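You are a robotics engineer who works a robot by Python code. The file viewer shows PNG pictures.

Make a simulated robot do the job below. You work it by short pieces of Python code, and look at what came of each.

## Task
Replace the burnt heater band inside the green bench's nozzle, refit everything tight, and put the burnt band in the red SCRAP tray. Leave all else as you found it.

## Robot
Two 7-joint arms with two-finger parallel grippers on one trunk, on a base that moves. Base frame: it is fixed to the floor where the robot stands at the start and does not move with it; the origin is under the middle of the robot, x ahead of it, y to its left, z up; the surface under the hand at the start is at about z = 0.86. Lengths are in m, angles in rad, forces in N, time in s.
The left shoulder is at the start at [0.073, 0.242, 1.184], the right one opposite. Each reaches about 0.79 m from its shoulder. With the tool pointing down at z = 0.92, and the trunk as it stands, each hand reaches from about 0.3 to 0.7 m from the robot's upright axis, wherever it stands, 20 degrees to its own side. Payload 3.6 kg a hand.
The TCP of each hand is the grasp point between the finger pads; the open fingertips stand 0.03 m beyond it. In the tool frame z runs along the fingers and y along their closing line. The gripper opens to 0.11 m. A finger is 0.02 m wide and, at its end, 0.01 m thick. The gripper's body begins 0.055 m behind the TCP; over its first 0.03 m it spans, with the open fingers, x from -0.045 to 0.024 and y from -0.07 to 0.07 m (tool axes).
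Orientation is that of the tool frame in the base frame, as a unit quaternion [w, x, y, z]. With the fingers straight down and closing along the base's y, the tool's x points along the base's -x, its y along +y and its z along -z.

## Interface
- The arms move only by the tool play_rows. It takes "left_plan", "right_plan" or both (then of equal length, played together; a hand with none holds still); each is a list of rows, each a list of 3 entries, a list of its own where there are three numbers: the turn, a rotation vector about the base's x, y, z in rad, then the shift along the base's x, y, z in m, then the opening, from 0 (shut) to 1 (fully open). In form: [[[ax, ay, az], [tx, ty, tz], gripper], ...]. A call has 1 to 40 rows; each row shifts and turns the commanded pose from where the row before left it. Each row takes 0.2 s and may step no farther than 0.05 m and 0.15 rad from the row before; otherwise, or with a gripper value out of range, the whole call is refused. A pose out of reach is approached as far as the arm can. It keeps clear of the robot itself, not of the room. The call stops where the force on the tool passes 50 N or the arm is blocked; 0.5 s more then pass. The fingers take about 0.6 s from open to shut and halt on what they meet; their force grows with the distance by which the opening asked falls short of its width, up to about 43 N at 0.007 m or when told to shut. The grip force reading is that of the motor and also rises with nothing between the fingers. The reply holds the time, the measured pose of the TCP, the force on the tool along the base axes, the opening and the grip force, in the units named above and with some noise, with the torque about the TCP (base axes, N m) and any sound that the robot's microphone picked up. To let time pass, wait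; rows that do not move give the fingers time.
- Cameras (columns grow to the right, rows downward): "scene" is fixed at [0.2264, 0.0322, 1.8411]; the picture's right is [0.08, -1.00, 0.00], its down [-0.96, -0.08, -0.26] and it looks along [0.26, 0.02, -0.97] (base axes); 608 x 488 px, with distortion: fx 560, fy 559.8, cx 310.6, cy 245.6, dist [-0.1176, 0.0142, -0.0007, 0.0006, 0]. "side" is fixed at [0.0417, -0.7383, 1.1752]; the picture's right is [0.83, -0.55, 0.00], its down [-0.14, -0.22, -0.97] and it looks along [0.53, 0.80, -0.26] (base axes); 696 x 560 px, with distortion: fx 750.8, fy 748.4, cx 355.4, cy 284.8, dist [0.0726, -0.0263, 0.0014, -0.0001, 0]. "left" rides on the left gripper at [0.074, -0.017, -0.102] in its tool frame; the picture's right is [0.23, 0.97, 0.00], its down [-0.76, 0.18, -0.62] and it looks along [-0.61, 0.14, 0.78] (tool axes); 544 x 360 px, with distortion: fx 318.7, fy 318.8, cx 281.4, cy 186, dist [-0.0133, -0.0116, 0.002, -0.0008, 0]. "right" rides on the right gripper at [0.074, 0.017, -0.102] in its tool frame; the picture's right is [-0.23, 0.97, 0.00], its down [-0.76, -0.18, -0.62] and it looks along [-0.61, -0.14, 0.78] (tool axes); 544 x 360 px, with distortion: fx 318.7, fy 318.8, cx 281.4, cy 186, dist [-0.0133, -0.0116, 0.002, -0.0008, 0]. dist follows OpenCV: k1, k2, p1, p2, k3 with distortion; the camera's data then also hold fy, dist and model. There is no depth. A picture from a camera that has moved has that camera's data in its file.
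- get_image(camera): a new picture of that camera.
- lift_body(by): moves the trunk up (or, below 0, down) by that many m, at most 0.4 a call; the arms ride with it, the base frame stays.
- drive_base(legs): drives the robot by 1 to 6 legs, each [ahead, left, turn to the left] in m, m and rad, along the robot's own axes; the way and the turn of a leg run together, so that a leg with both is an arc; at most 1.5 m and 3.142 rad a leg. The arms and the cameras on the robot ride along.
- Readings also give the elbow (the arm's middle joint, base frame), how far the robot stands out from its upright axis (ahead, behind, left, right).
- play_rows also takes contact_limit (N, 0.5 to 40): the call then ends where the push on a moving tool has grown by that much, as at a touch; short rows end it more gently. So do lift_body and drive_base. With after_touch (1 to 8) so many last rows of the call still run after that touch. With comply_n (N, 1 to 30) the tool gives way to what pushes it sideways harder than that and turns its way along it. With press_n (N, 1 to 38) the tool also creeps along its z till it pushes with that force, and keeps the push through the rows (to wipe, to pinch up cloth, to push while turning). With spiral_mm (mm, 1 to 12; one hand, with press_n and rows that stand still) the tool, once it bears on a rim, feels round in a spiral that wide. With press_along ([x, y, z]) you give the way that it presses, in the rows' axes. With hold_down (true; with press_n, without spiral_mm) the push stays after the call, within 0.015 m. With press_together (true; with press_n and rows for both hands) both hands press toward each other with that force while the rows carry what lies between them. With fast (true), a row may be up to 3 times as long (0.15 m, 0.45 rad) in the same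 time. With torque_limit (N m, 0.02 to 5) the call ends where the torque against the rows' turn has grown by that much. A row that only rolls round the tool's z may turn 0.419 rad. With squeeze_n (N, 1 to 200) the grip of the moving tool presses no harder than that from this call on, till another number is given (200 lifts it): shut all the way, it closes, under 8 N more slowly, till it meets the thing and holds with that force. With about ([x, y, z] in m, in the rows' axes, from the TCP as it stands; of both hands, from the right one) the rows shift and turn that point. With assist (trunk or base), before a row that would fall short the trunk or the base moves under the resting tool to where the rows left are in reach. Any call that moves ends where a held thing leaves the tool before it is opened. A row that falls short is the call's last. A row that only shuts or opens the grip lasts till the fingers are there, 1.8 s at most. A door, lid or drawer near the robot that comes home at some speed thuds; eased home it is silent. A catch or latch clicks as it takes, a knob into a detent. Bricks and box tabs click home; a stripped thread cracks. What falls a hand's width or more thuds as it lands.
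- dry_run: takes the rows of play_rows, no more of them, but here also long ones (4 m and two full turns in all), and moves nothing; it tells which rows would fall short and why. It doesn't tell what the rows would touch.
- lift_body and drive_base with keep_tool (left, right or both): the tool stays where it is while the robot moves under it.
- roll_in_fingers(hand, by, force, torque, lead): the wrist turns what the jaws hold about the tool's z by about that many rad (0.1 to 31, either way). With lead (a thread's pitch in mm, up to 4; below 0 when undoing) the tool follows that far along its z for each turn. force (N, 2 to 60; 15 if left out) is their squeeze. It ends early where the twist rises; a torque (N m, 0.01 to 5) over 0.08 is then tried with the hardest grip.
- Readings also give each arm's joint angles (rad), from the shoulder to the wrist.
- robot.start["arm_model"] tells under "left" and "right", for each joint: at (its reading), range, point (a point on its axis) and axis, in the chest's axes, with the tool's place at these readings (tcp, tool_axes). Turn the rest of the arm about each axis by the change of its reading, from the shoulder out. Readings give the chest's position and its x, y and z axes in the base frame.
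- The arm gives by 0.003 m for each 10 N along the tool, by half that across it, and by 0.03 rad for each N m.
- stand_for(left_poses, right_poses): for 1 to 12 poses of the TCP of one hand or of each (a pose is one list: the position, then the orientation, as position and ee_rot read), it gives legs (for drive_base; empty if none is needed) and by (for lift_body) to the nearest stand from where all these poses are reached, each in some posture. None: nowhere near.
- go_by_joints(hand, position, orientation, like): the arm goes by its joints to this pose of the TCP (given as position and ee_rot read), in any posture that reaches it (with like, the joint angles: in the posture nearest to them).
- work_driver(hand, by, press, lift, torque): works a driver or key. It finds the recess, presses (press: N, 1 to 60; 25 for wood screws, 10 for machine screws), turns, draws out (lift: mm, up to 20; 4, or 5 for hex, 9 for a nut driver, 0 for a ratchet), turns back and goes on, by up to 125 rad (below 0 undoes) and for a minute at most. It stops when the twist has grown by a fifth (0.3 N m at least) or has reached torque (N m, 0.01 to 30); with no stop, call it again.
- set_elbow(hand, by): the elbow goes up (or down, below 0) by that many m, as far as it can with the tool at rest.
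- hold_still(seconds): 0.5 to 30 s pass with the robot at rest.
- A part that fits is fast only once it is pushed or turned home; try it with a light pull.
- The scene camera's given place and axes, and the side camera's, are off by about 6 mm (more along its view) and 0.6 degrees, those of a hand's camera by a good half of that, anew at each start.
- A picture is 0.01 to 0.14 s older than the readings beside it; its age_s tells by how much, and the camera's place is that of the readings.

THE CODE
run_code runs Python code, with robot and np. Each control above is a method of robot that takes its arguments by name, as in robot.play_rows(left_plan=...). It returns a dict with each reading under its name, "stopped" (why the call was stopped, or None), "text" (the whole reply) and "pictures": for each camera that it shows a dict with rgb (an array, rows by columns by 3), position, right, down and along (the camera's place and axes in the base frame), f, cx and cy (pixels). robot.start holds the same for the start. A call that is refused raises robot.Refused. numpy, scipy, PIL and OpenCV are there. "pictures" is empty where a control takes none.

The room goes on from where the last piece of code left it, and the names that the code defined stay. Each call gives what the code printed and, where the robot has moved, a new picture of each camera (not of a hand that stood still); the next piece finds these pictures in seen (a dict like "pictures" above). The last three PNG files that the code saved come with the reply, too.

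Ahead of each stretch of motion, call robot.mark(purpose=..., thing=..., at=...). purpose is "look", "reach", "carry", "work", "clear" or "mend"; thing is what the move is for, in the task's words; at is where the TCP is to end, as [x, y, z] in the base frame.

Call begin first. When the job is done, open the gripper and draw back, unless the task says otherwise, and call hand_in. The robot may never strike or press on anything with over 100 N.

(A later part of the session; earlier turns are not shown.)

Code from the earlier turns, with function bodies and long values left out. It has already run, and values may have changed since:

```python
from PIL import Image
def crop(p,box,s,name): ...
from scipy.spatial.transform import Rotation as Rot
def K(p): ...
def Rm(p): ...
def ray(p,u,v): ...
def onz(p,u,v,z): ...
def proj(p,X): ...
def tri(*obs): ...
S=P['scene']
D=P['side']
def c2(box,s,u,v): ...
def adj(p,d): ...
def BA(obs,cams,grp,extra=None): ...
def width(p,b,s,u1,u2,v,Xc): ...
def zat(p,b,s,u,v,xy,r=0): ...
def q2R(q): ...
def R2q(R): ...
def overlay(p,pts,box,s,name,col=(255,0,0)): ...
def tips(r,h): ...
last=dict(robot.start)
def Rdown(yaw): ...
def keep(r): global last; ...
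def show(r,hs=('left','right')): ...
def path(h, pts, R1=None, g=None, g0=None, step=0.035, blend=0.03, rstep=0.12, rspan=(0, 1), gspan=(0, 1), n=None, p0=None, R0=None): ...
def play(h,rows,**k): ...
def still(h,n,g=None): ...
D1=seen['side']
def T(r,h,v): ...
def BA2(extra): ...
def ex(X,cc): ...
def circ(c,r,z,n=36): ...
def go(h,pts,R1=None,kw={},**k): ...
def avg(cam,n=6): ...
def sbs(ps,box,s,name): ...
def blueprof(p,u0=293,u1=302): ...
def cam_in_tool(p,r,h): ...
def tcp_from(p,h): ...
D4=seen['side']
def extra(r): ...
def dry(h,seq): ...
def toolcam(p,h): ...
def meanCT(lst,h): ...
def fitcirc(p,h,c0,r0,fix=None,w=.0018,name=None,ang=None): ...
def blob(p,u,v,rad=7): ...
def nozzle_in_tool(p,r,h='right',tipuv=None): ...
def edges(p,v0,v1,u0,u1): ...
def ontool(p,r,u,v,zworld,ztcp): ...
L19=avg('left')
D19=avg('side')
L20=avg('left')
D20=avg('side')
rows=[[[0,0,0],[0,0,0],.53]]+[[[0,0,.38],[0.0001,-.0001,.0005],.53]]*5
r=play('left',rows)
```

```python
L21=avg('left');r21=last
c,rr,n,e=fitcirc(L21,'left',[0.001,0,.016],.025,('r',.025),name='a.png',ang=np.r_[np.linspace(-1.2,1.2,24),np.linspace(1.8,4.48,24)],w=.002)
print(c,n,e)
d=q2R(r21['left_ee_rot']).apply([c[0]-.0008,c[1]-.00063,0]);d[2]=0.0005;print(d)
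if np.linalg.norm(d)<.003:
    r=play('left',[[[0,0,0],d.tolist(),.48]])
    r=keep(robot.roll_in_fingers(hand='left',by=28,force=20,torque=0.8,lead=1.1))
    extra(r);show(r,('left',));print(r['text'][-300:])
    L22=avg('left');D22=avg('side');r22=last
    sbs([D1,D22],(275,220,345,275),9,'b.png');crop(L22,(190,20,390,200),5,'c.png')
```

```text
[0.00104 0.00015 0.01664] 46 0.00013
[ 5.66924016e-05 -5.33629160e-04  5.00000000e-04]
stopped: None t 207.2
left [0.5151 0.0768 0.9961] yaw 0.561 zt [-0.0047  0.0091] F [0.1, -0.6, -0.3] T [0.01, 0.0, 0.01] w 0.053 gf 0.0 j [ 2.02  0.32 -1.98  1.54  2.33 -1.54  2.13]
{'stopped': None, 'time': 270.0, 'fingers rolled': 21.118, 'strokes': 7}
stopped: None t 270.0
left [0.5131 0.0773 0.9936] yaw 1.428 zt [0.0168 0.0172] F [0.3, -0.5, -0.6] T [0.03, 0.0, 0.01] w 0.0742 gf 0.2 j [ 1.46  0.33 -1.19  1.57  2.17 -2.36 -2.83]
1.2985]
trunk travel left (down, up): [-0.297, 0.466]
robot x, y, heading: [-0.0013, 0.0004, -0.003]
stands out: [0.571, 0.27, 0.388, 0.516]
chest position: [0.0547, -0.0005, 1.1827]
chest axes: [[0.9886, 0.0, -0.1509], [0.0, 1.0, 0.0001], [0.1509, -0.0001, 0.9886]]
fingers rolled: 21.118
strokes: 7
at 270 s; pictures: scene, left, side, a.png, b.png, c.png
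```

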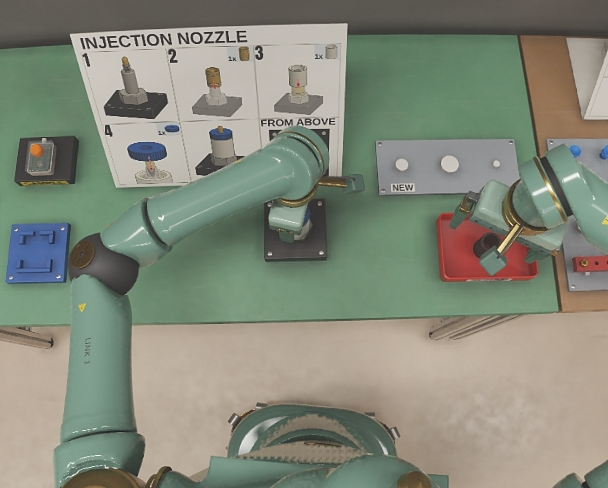

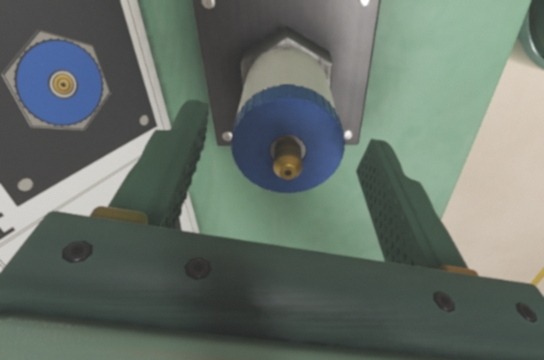

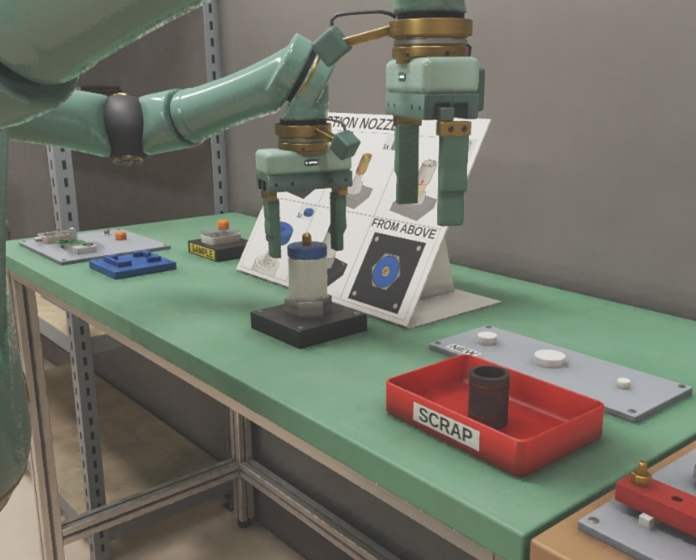

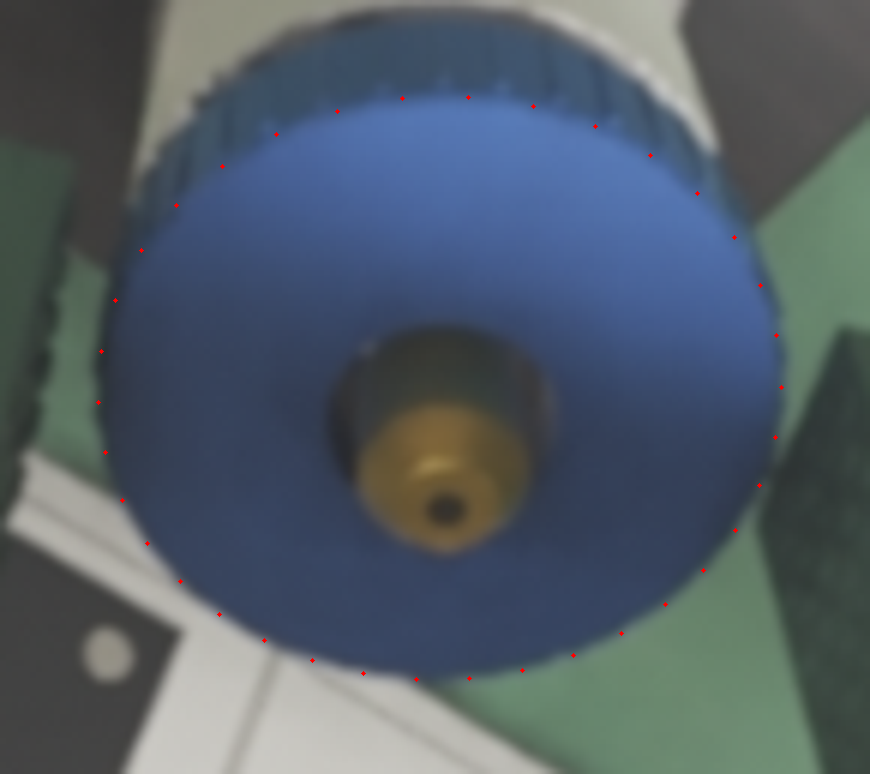

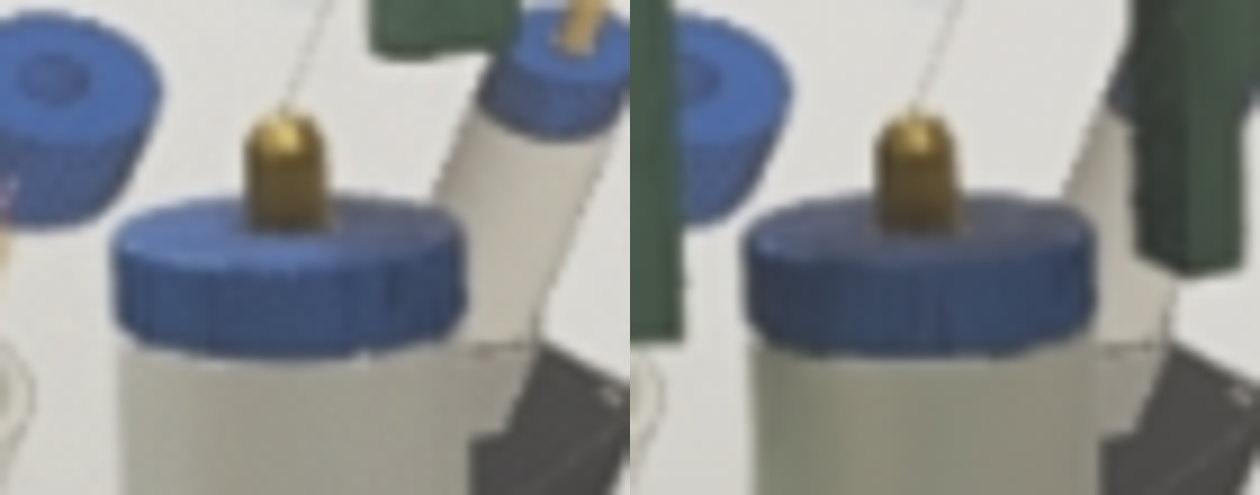

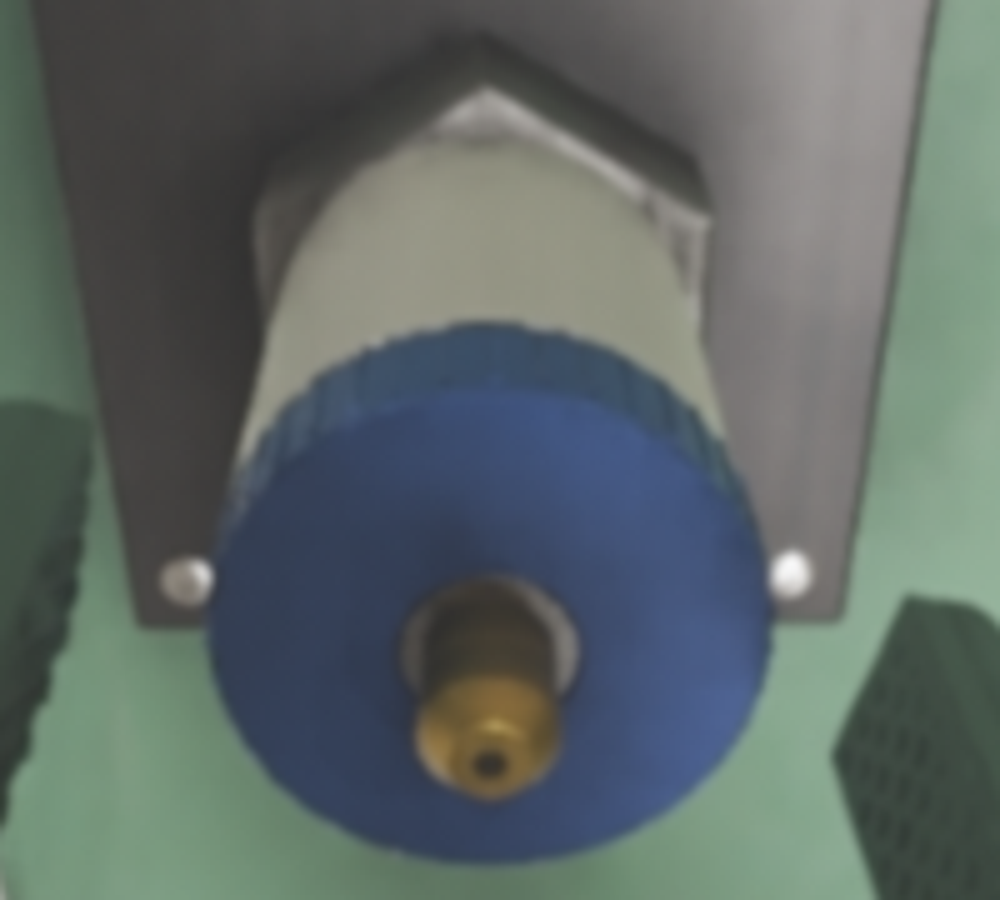

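```python
print(tcp_from(L22,'left'))
for p in (D,D1,D22): print(blueprof(p)[:,0].round().astype(int)[5:33])
c,rr,n,e=fitcirc(L22,'left',[0.001,0,.018],.025,('r',.025),ang=np.r_[np.linspace(-1.2,1.2,24),np.linspace(1.8,4.48,24)],w=.002);print(c)
d=q2R(r22['left_ee_rot']).apply([c[0]-.0008,c[1]-.00063,0]);d[2]=0;print(d)
rows=[[[-.013,.013,.25],(d+[.0002,.0002,-.0005]).tolist(),.62]]
rows=[[[-.013,.013,.05],(d+[.0002,.0002,-.0005]).tolist(),.62]]+[[[0,0,.38],[0,0,0],g] for g in (.6,.57,.55,.53,.5)]
print(robot.dry_run(left_plan=rows)['text'])
robot.mark(purpose='work',thing='blue nut of the nozzle',at=[0.514,0.0765,0.993])
r=play('left',rows)
L23=avg('left',3);print(tcp_from(L23,'left'))
print(fitcirc(L23,'left',[0.001,0,.018],.025,('r',.025),ang=np.r_[np.linspace(-1.2,1.2,24),np.linspace(1.8,4.48,24)],w=.002))
```

```text
(array([0.5129, 0.0748, 0.9925]), array([ 0.0184,  0.0128, -0.9997]))
[218 218 219 218 202 151 114 105 103 101 101 104  89  65  61  62  62  62
  62  63  62  72 116 163 164 163 164 164]
[217 217 218 217 202 146 107  99  98  96  95  99  85  63  60  62  61  61
  61  62  61  71 113 161 161 160 161 161]
[218 218 218 217 188 124  95  91  90  85  82  74  60  55  55  55  56  56
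  56  56  56  60  87 133 136 134 133 132]
[0.00024 0.00045 0.01854]
[0.00025781 0.00052854 0.        ]
every row is in reach
stopped: None t 271.6
left [0.5136 0.0778 0.9934] yaw -2.907 zt [-0.0044  0.0035] F [1.0, -0.6, -0.1] T [-0.01, 0.02, -0.01] w 0.055 gf 0.0 j [ 1.72  0.38 -1.56  1.55  2.2  -1.94 -1.11]
(array([0.5146, 0.0758, 0.9911]), array([-0.0024,  0.0072, -0.9999]))
(array([-0.00101,  0.00155,  0.019  ]), np.float64(0.025), 47, 0.00014)
at 272 s; pictures: scene, left, side
```

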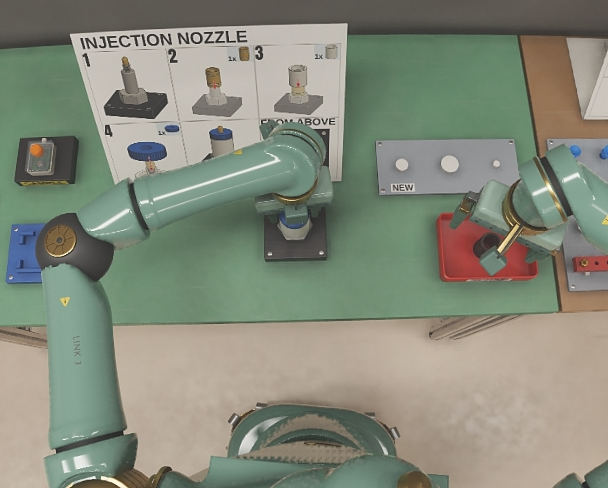

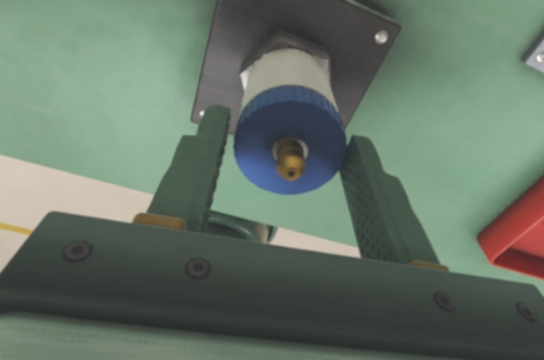

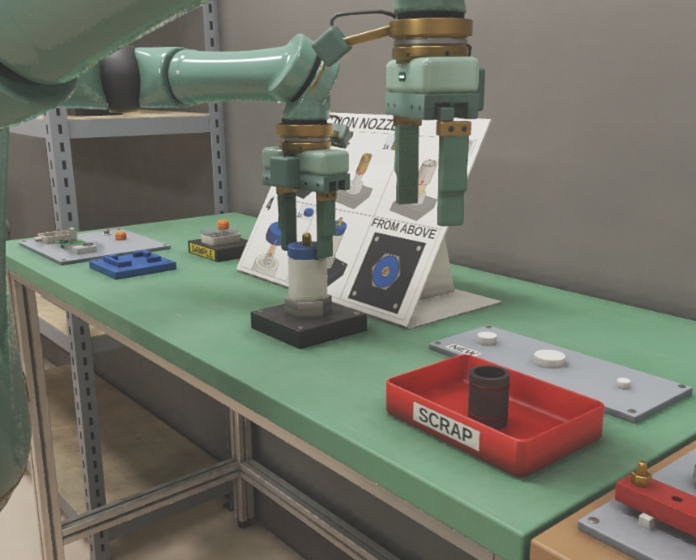

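```python
d=q2R(last['left_ee_rot']).apply([-.0014,.0008,0]);d[2]=0
r=play('left',[[[0,0,0],d.tolist(),.48]]+[[[0,0,0],[0,0,0],0.]]*2,squeeze_n=40)
rows=[[[0,0,-.06],[0,0,-.000014],0.]]*29
r=play('left',rows,torque_limit=0.8);print(r['text'][-250:])
D24=avg('side');print(blueprof(D24)[:,0].round().astype(int)[5:33])
```

```text
stopped: None t 272.7
left [0.513  0.0769 0.994 ] yaw -2.907 zt [-0.0044  0.0035] F [2.5, 1.4, 2.3] T [-0.01, 0.04, 0.04] w 0.049 gf 43.3 j [ 1.72  0.38 -1.56  1.55  2.2  -1.94 -1.1 ]
stopped: None t 279.3
left [0.5136 0.077  0.9929] yaw 1.650 zt [0.0041 0.0044] F [4.9, 0.3, -0.2] T [0.03, 0.02, 0.58] w 0.0476 gf 38.3 j [ 1.5   0.35 -1.25  1.56  2.17 -2.28 -2.66]
 left (down, up): [-0.297, 0.466]
robot x, y, heading: [-0.0013, 0.0004, -0.003]
stands out: [0.571, 0.27, 0.393, 0.516]
chest position: [0.0552, -0.0005, 1.1827]
chest axes: [[0.9885, -0.0001, -0.1513], [0.0001, 1.0, 0.0], [0.1513, -0.0001, 0.9885]]
[202 202 202 201 184 120  80  74  73  70  69  66  59  55  54  54  54  54
  54  54  54  55  74 115 126 128 129 129]
at 279 s; pictures: scene, left, side
```

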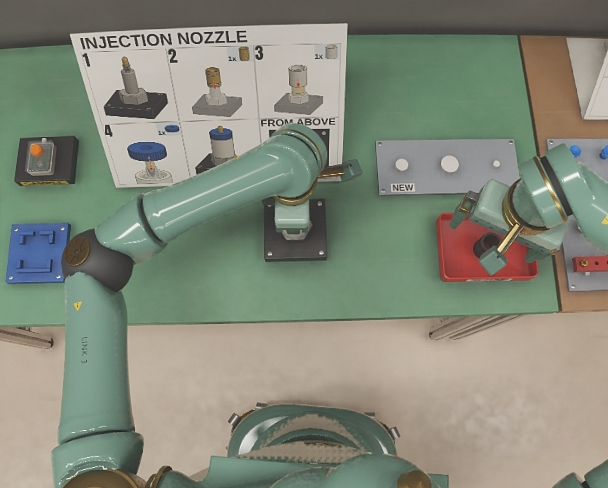

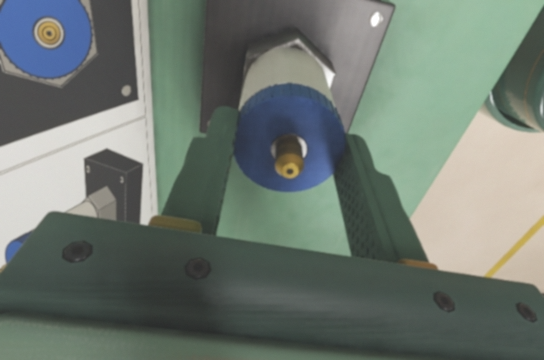

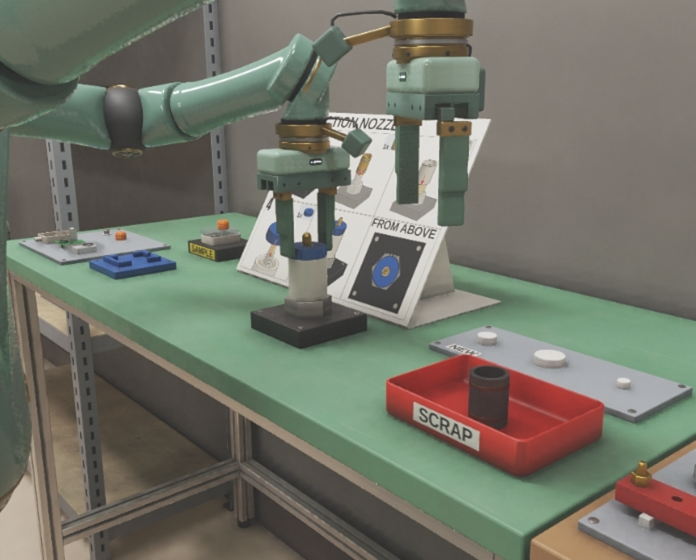

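```python
L24=seen['left']
r=play('left',[[[0,0,-.02],[0,0,0],0.]]*8,torque_limit=0.25);print(r['text'][-250:])
L25=avg('left');D25=avg('side');print(blueprof(D25)[:,0].round().astype(int)[5:33])
sbs([L24,L25],(200,20,380,210),3.6,'a.png')
```

```text
stopped: stopped in row 5 (left hand): the torque grew by the amount asked; the commanded pose is now the measured one t 281.0
left [0.5137 0.0767 0.9929] yaw 1.564 zt [0.0043 0.0071] F [2.0, 1.3, 0.0] T [0.17, 0.58, -0.06] w 0.0476 gf 38.3 j [ 1.49  0.34 -1.23  1.56  2.17 -2.3  -2.73]
 0.392, 0.516]
chest position: [0.0549, -0.0004, 1.1827]
chest axes: [[0.9885, -0.0002, -0.1511], [0.0002, 1.0, 0.0], [0.1511, 0.0, 0.9885]]
stopped in row 5 (left hand): the torque grew by the amount asked; the commanded pose is now the measured one
[214 214 215 215 200 135  87  79  78  74  72  68  59  55  55  54  54  55
  56  56  56  58  76 114 128 130 132 132]
at 281 s; pictures: scene, left, side, a.png
```

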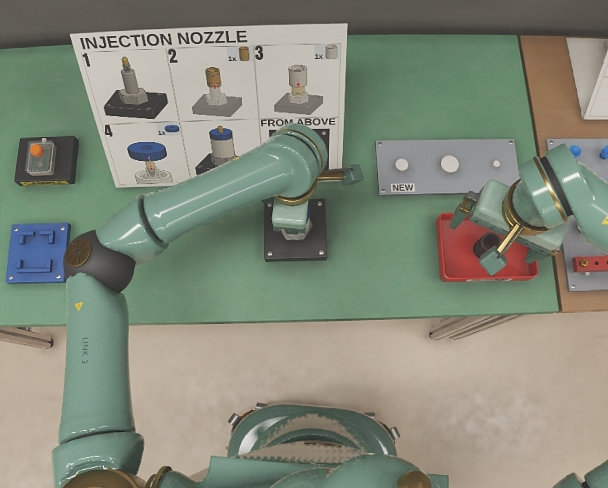

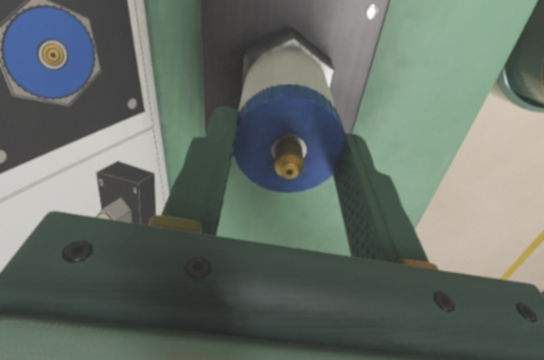

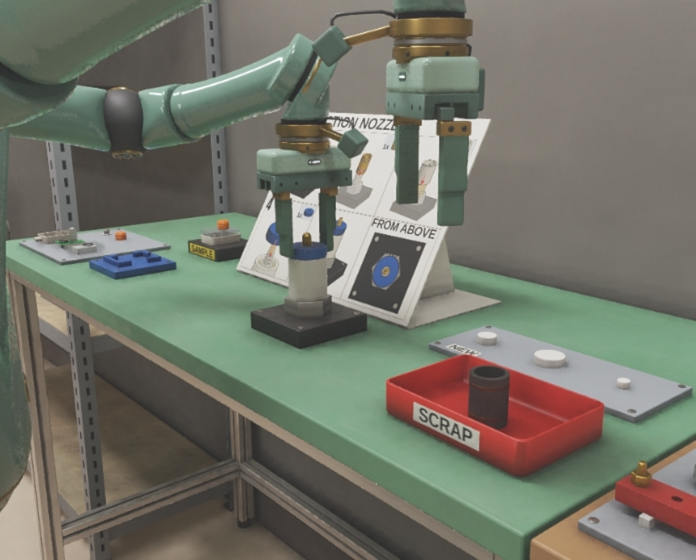

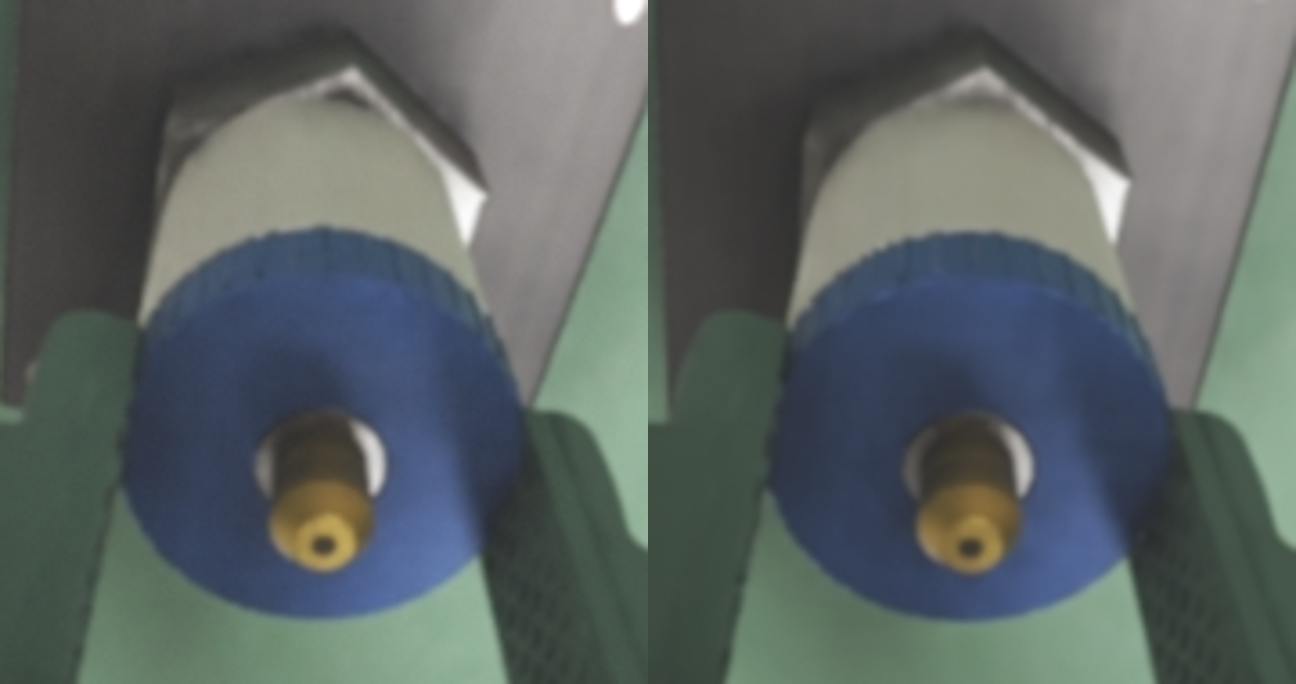

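```python
LP=[0.43,0.29,1.08]
p0=np.array(last['left_position']);R0=q2R(last['left_ee_rot'])
for dy in (0,.4,.8):
    rows=[[[0,0,0],[0,0,0],.62]]+path('left',[[p0[0],p0[1],1.06],LP],Rot.from_rotvec([0,0,dy])*R0,g0=.62,g=1.,blend=.025,step=.035,rspan=(.25,1),gspan=(.15,1))
    t=robot.dry_run(left_plan=rows)['text'];print(dy,t)
    if 'every row' in t: break
robot.mark(purpose='clear',thing='blue nut of the nozzle',at=LP)
r=play('left',rows)
Sf=avg('scene');Df=avg('side');print(blueprof(Df)[:,0].round().astype(int)[5:33])
sbs([D,Df],(245,220,375,355),5,'a.png')
df=np.abs(Sf['rgb'].astype(int)-S['rgb']).max(2);Image.fromarray(np.clip(df*4,0,255).astype(np.uint8)).resize((1216,976)).save('b.png')
```

```text
0 every row is in reach
stopped: None t 284.1
left [0.4298 0.2889 1.0818] yaw 1.569 zt [0.0057 0.0028] F [0.0, -0.1, 0.6] T [-0.01, 0.03, 0.04] w 0.1084 gf 0.2 j [ 1.66  1.06 -1.18  2.02  2.6  -2.4  -2.82]
[219 219 219 218 202 150 113 105 103 100  99 103  89  64  60  61  62  62
  61  62  62  65  91 143 159 159 159 159]
at 284 s; pictures: scene, left, side, a.png, b.png
```

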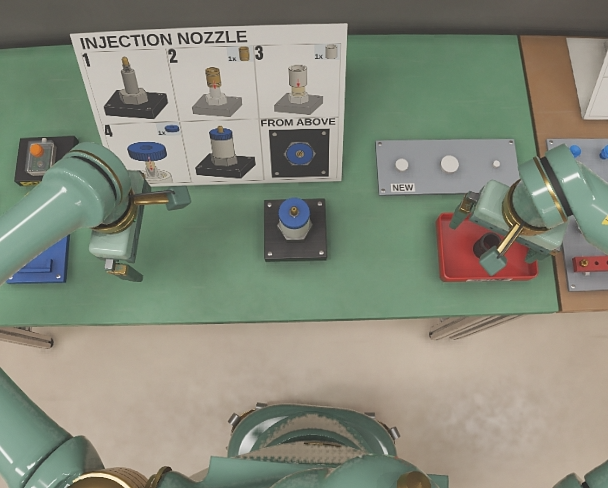

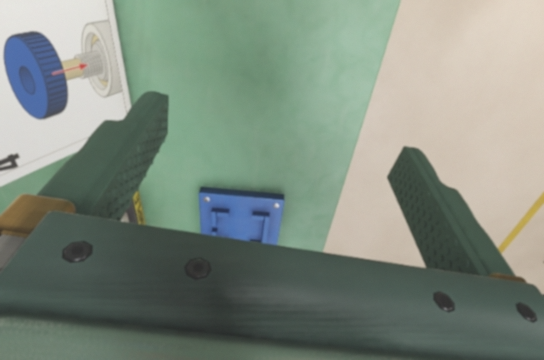

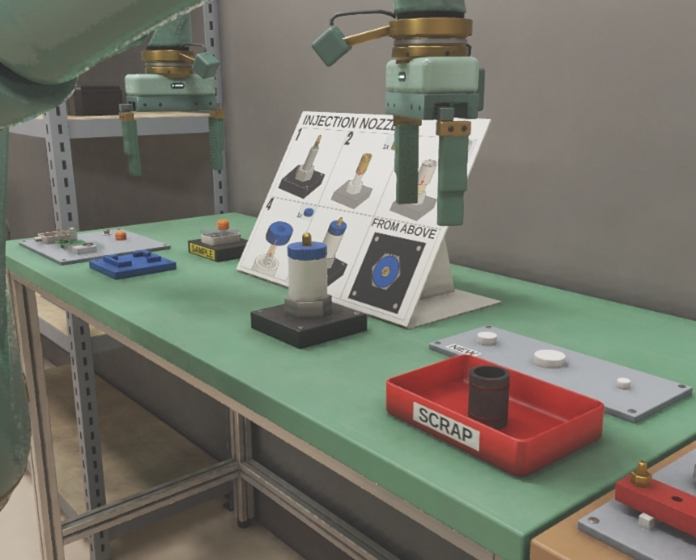

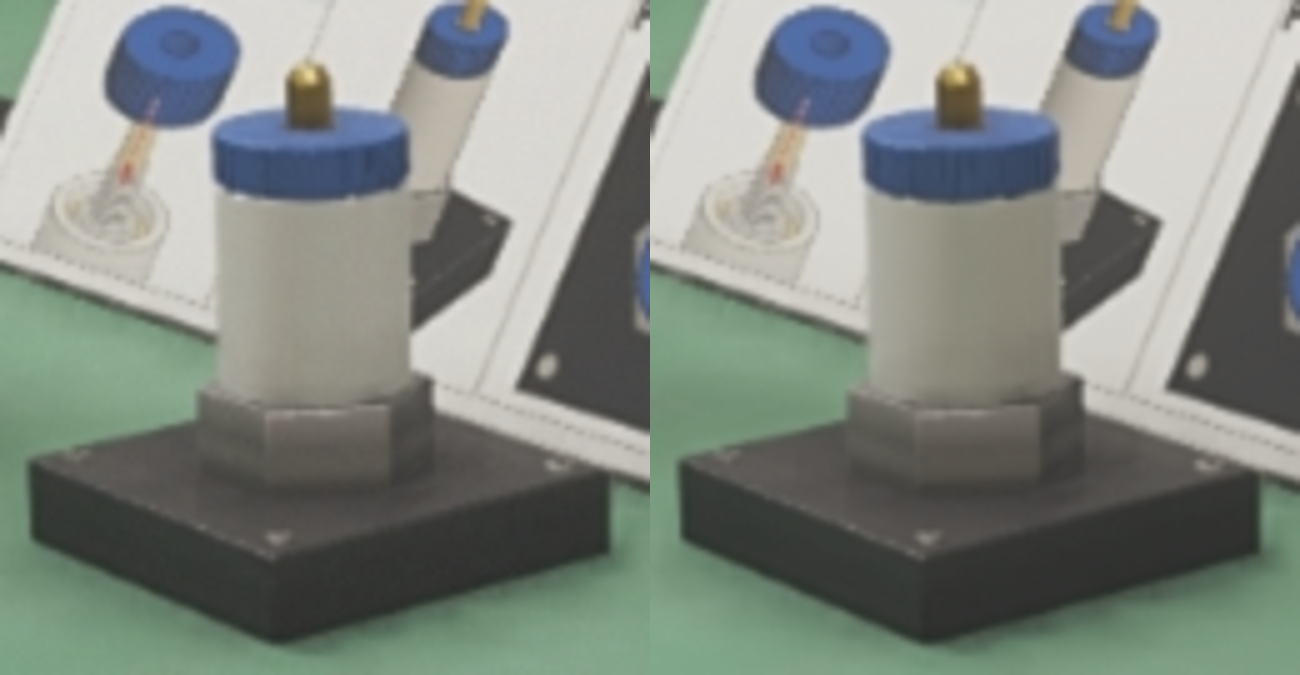

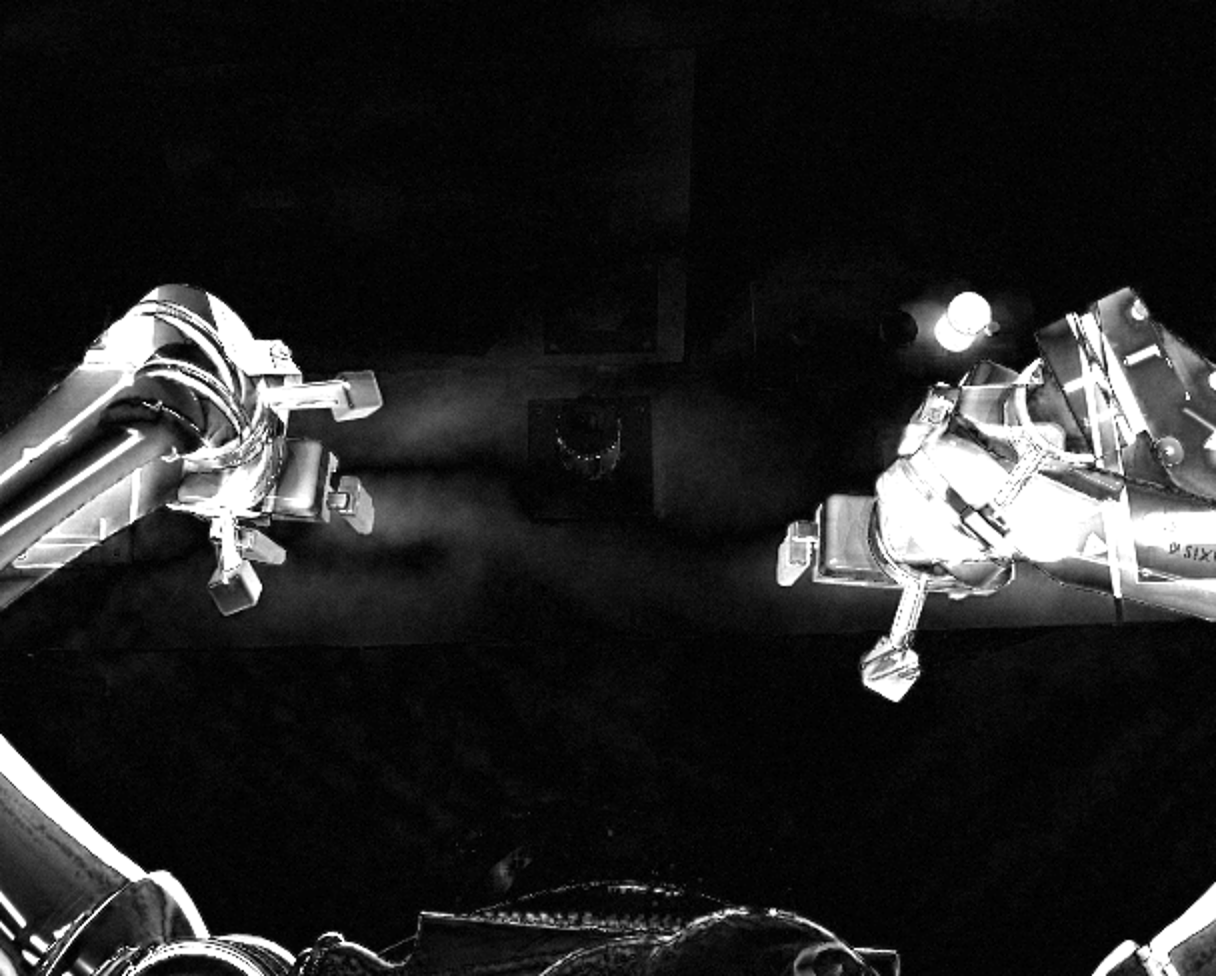

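Request:
hand_in()

```text
Handed in.
```

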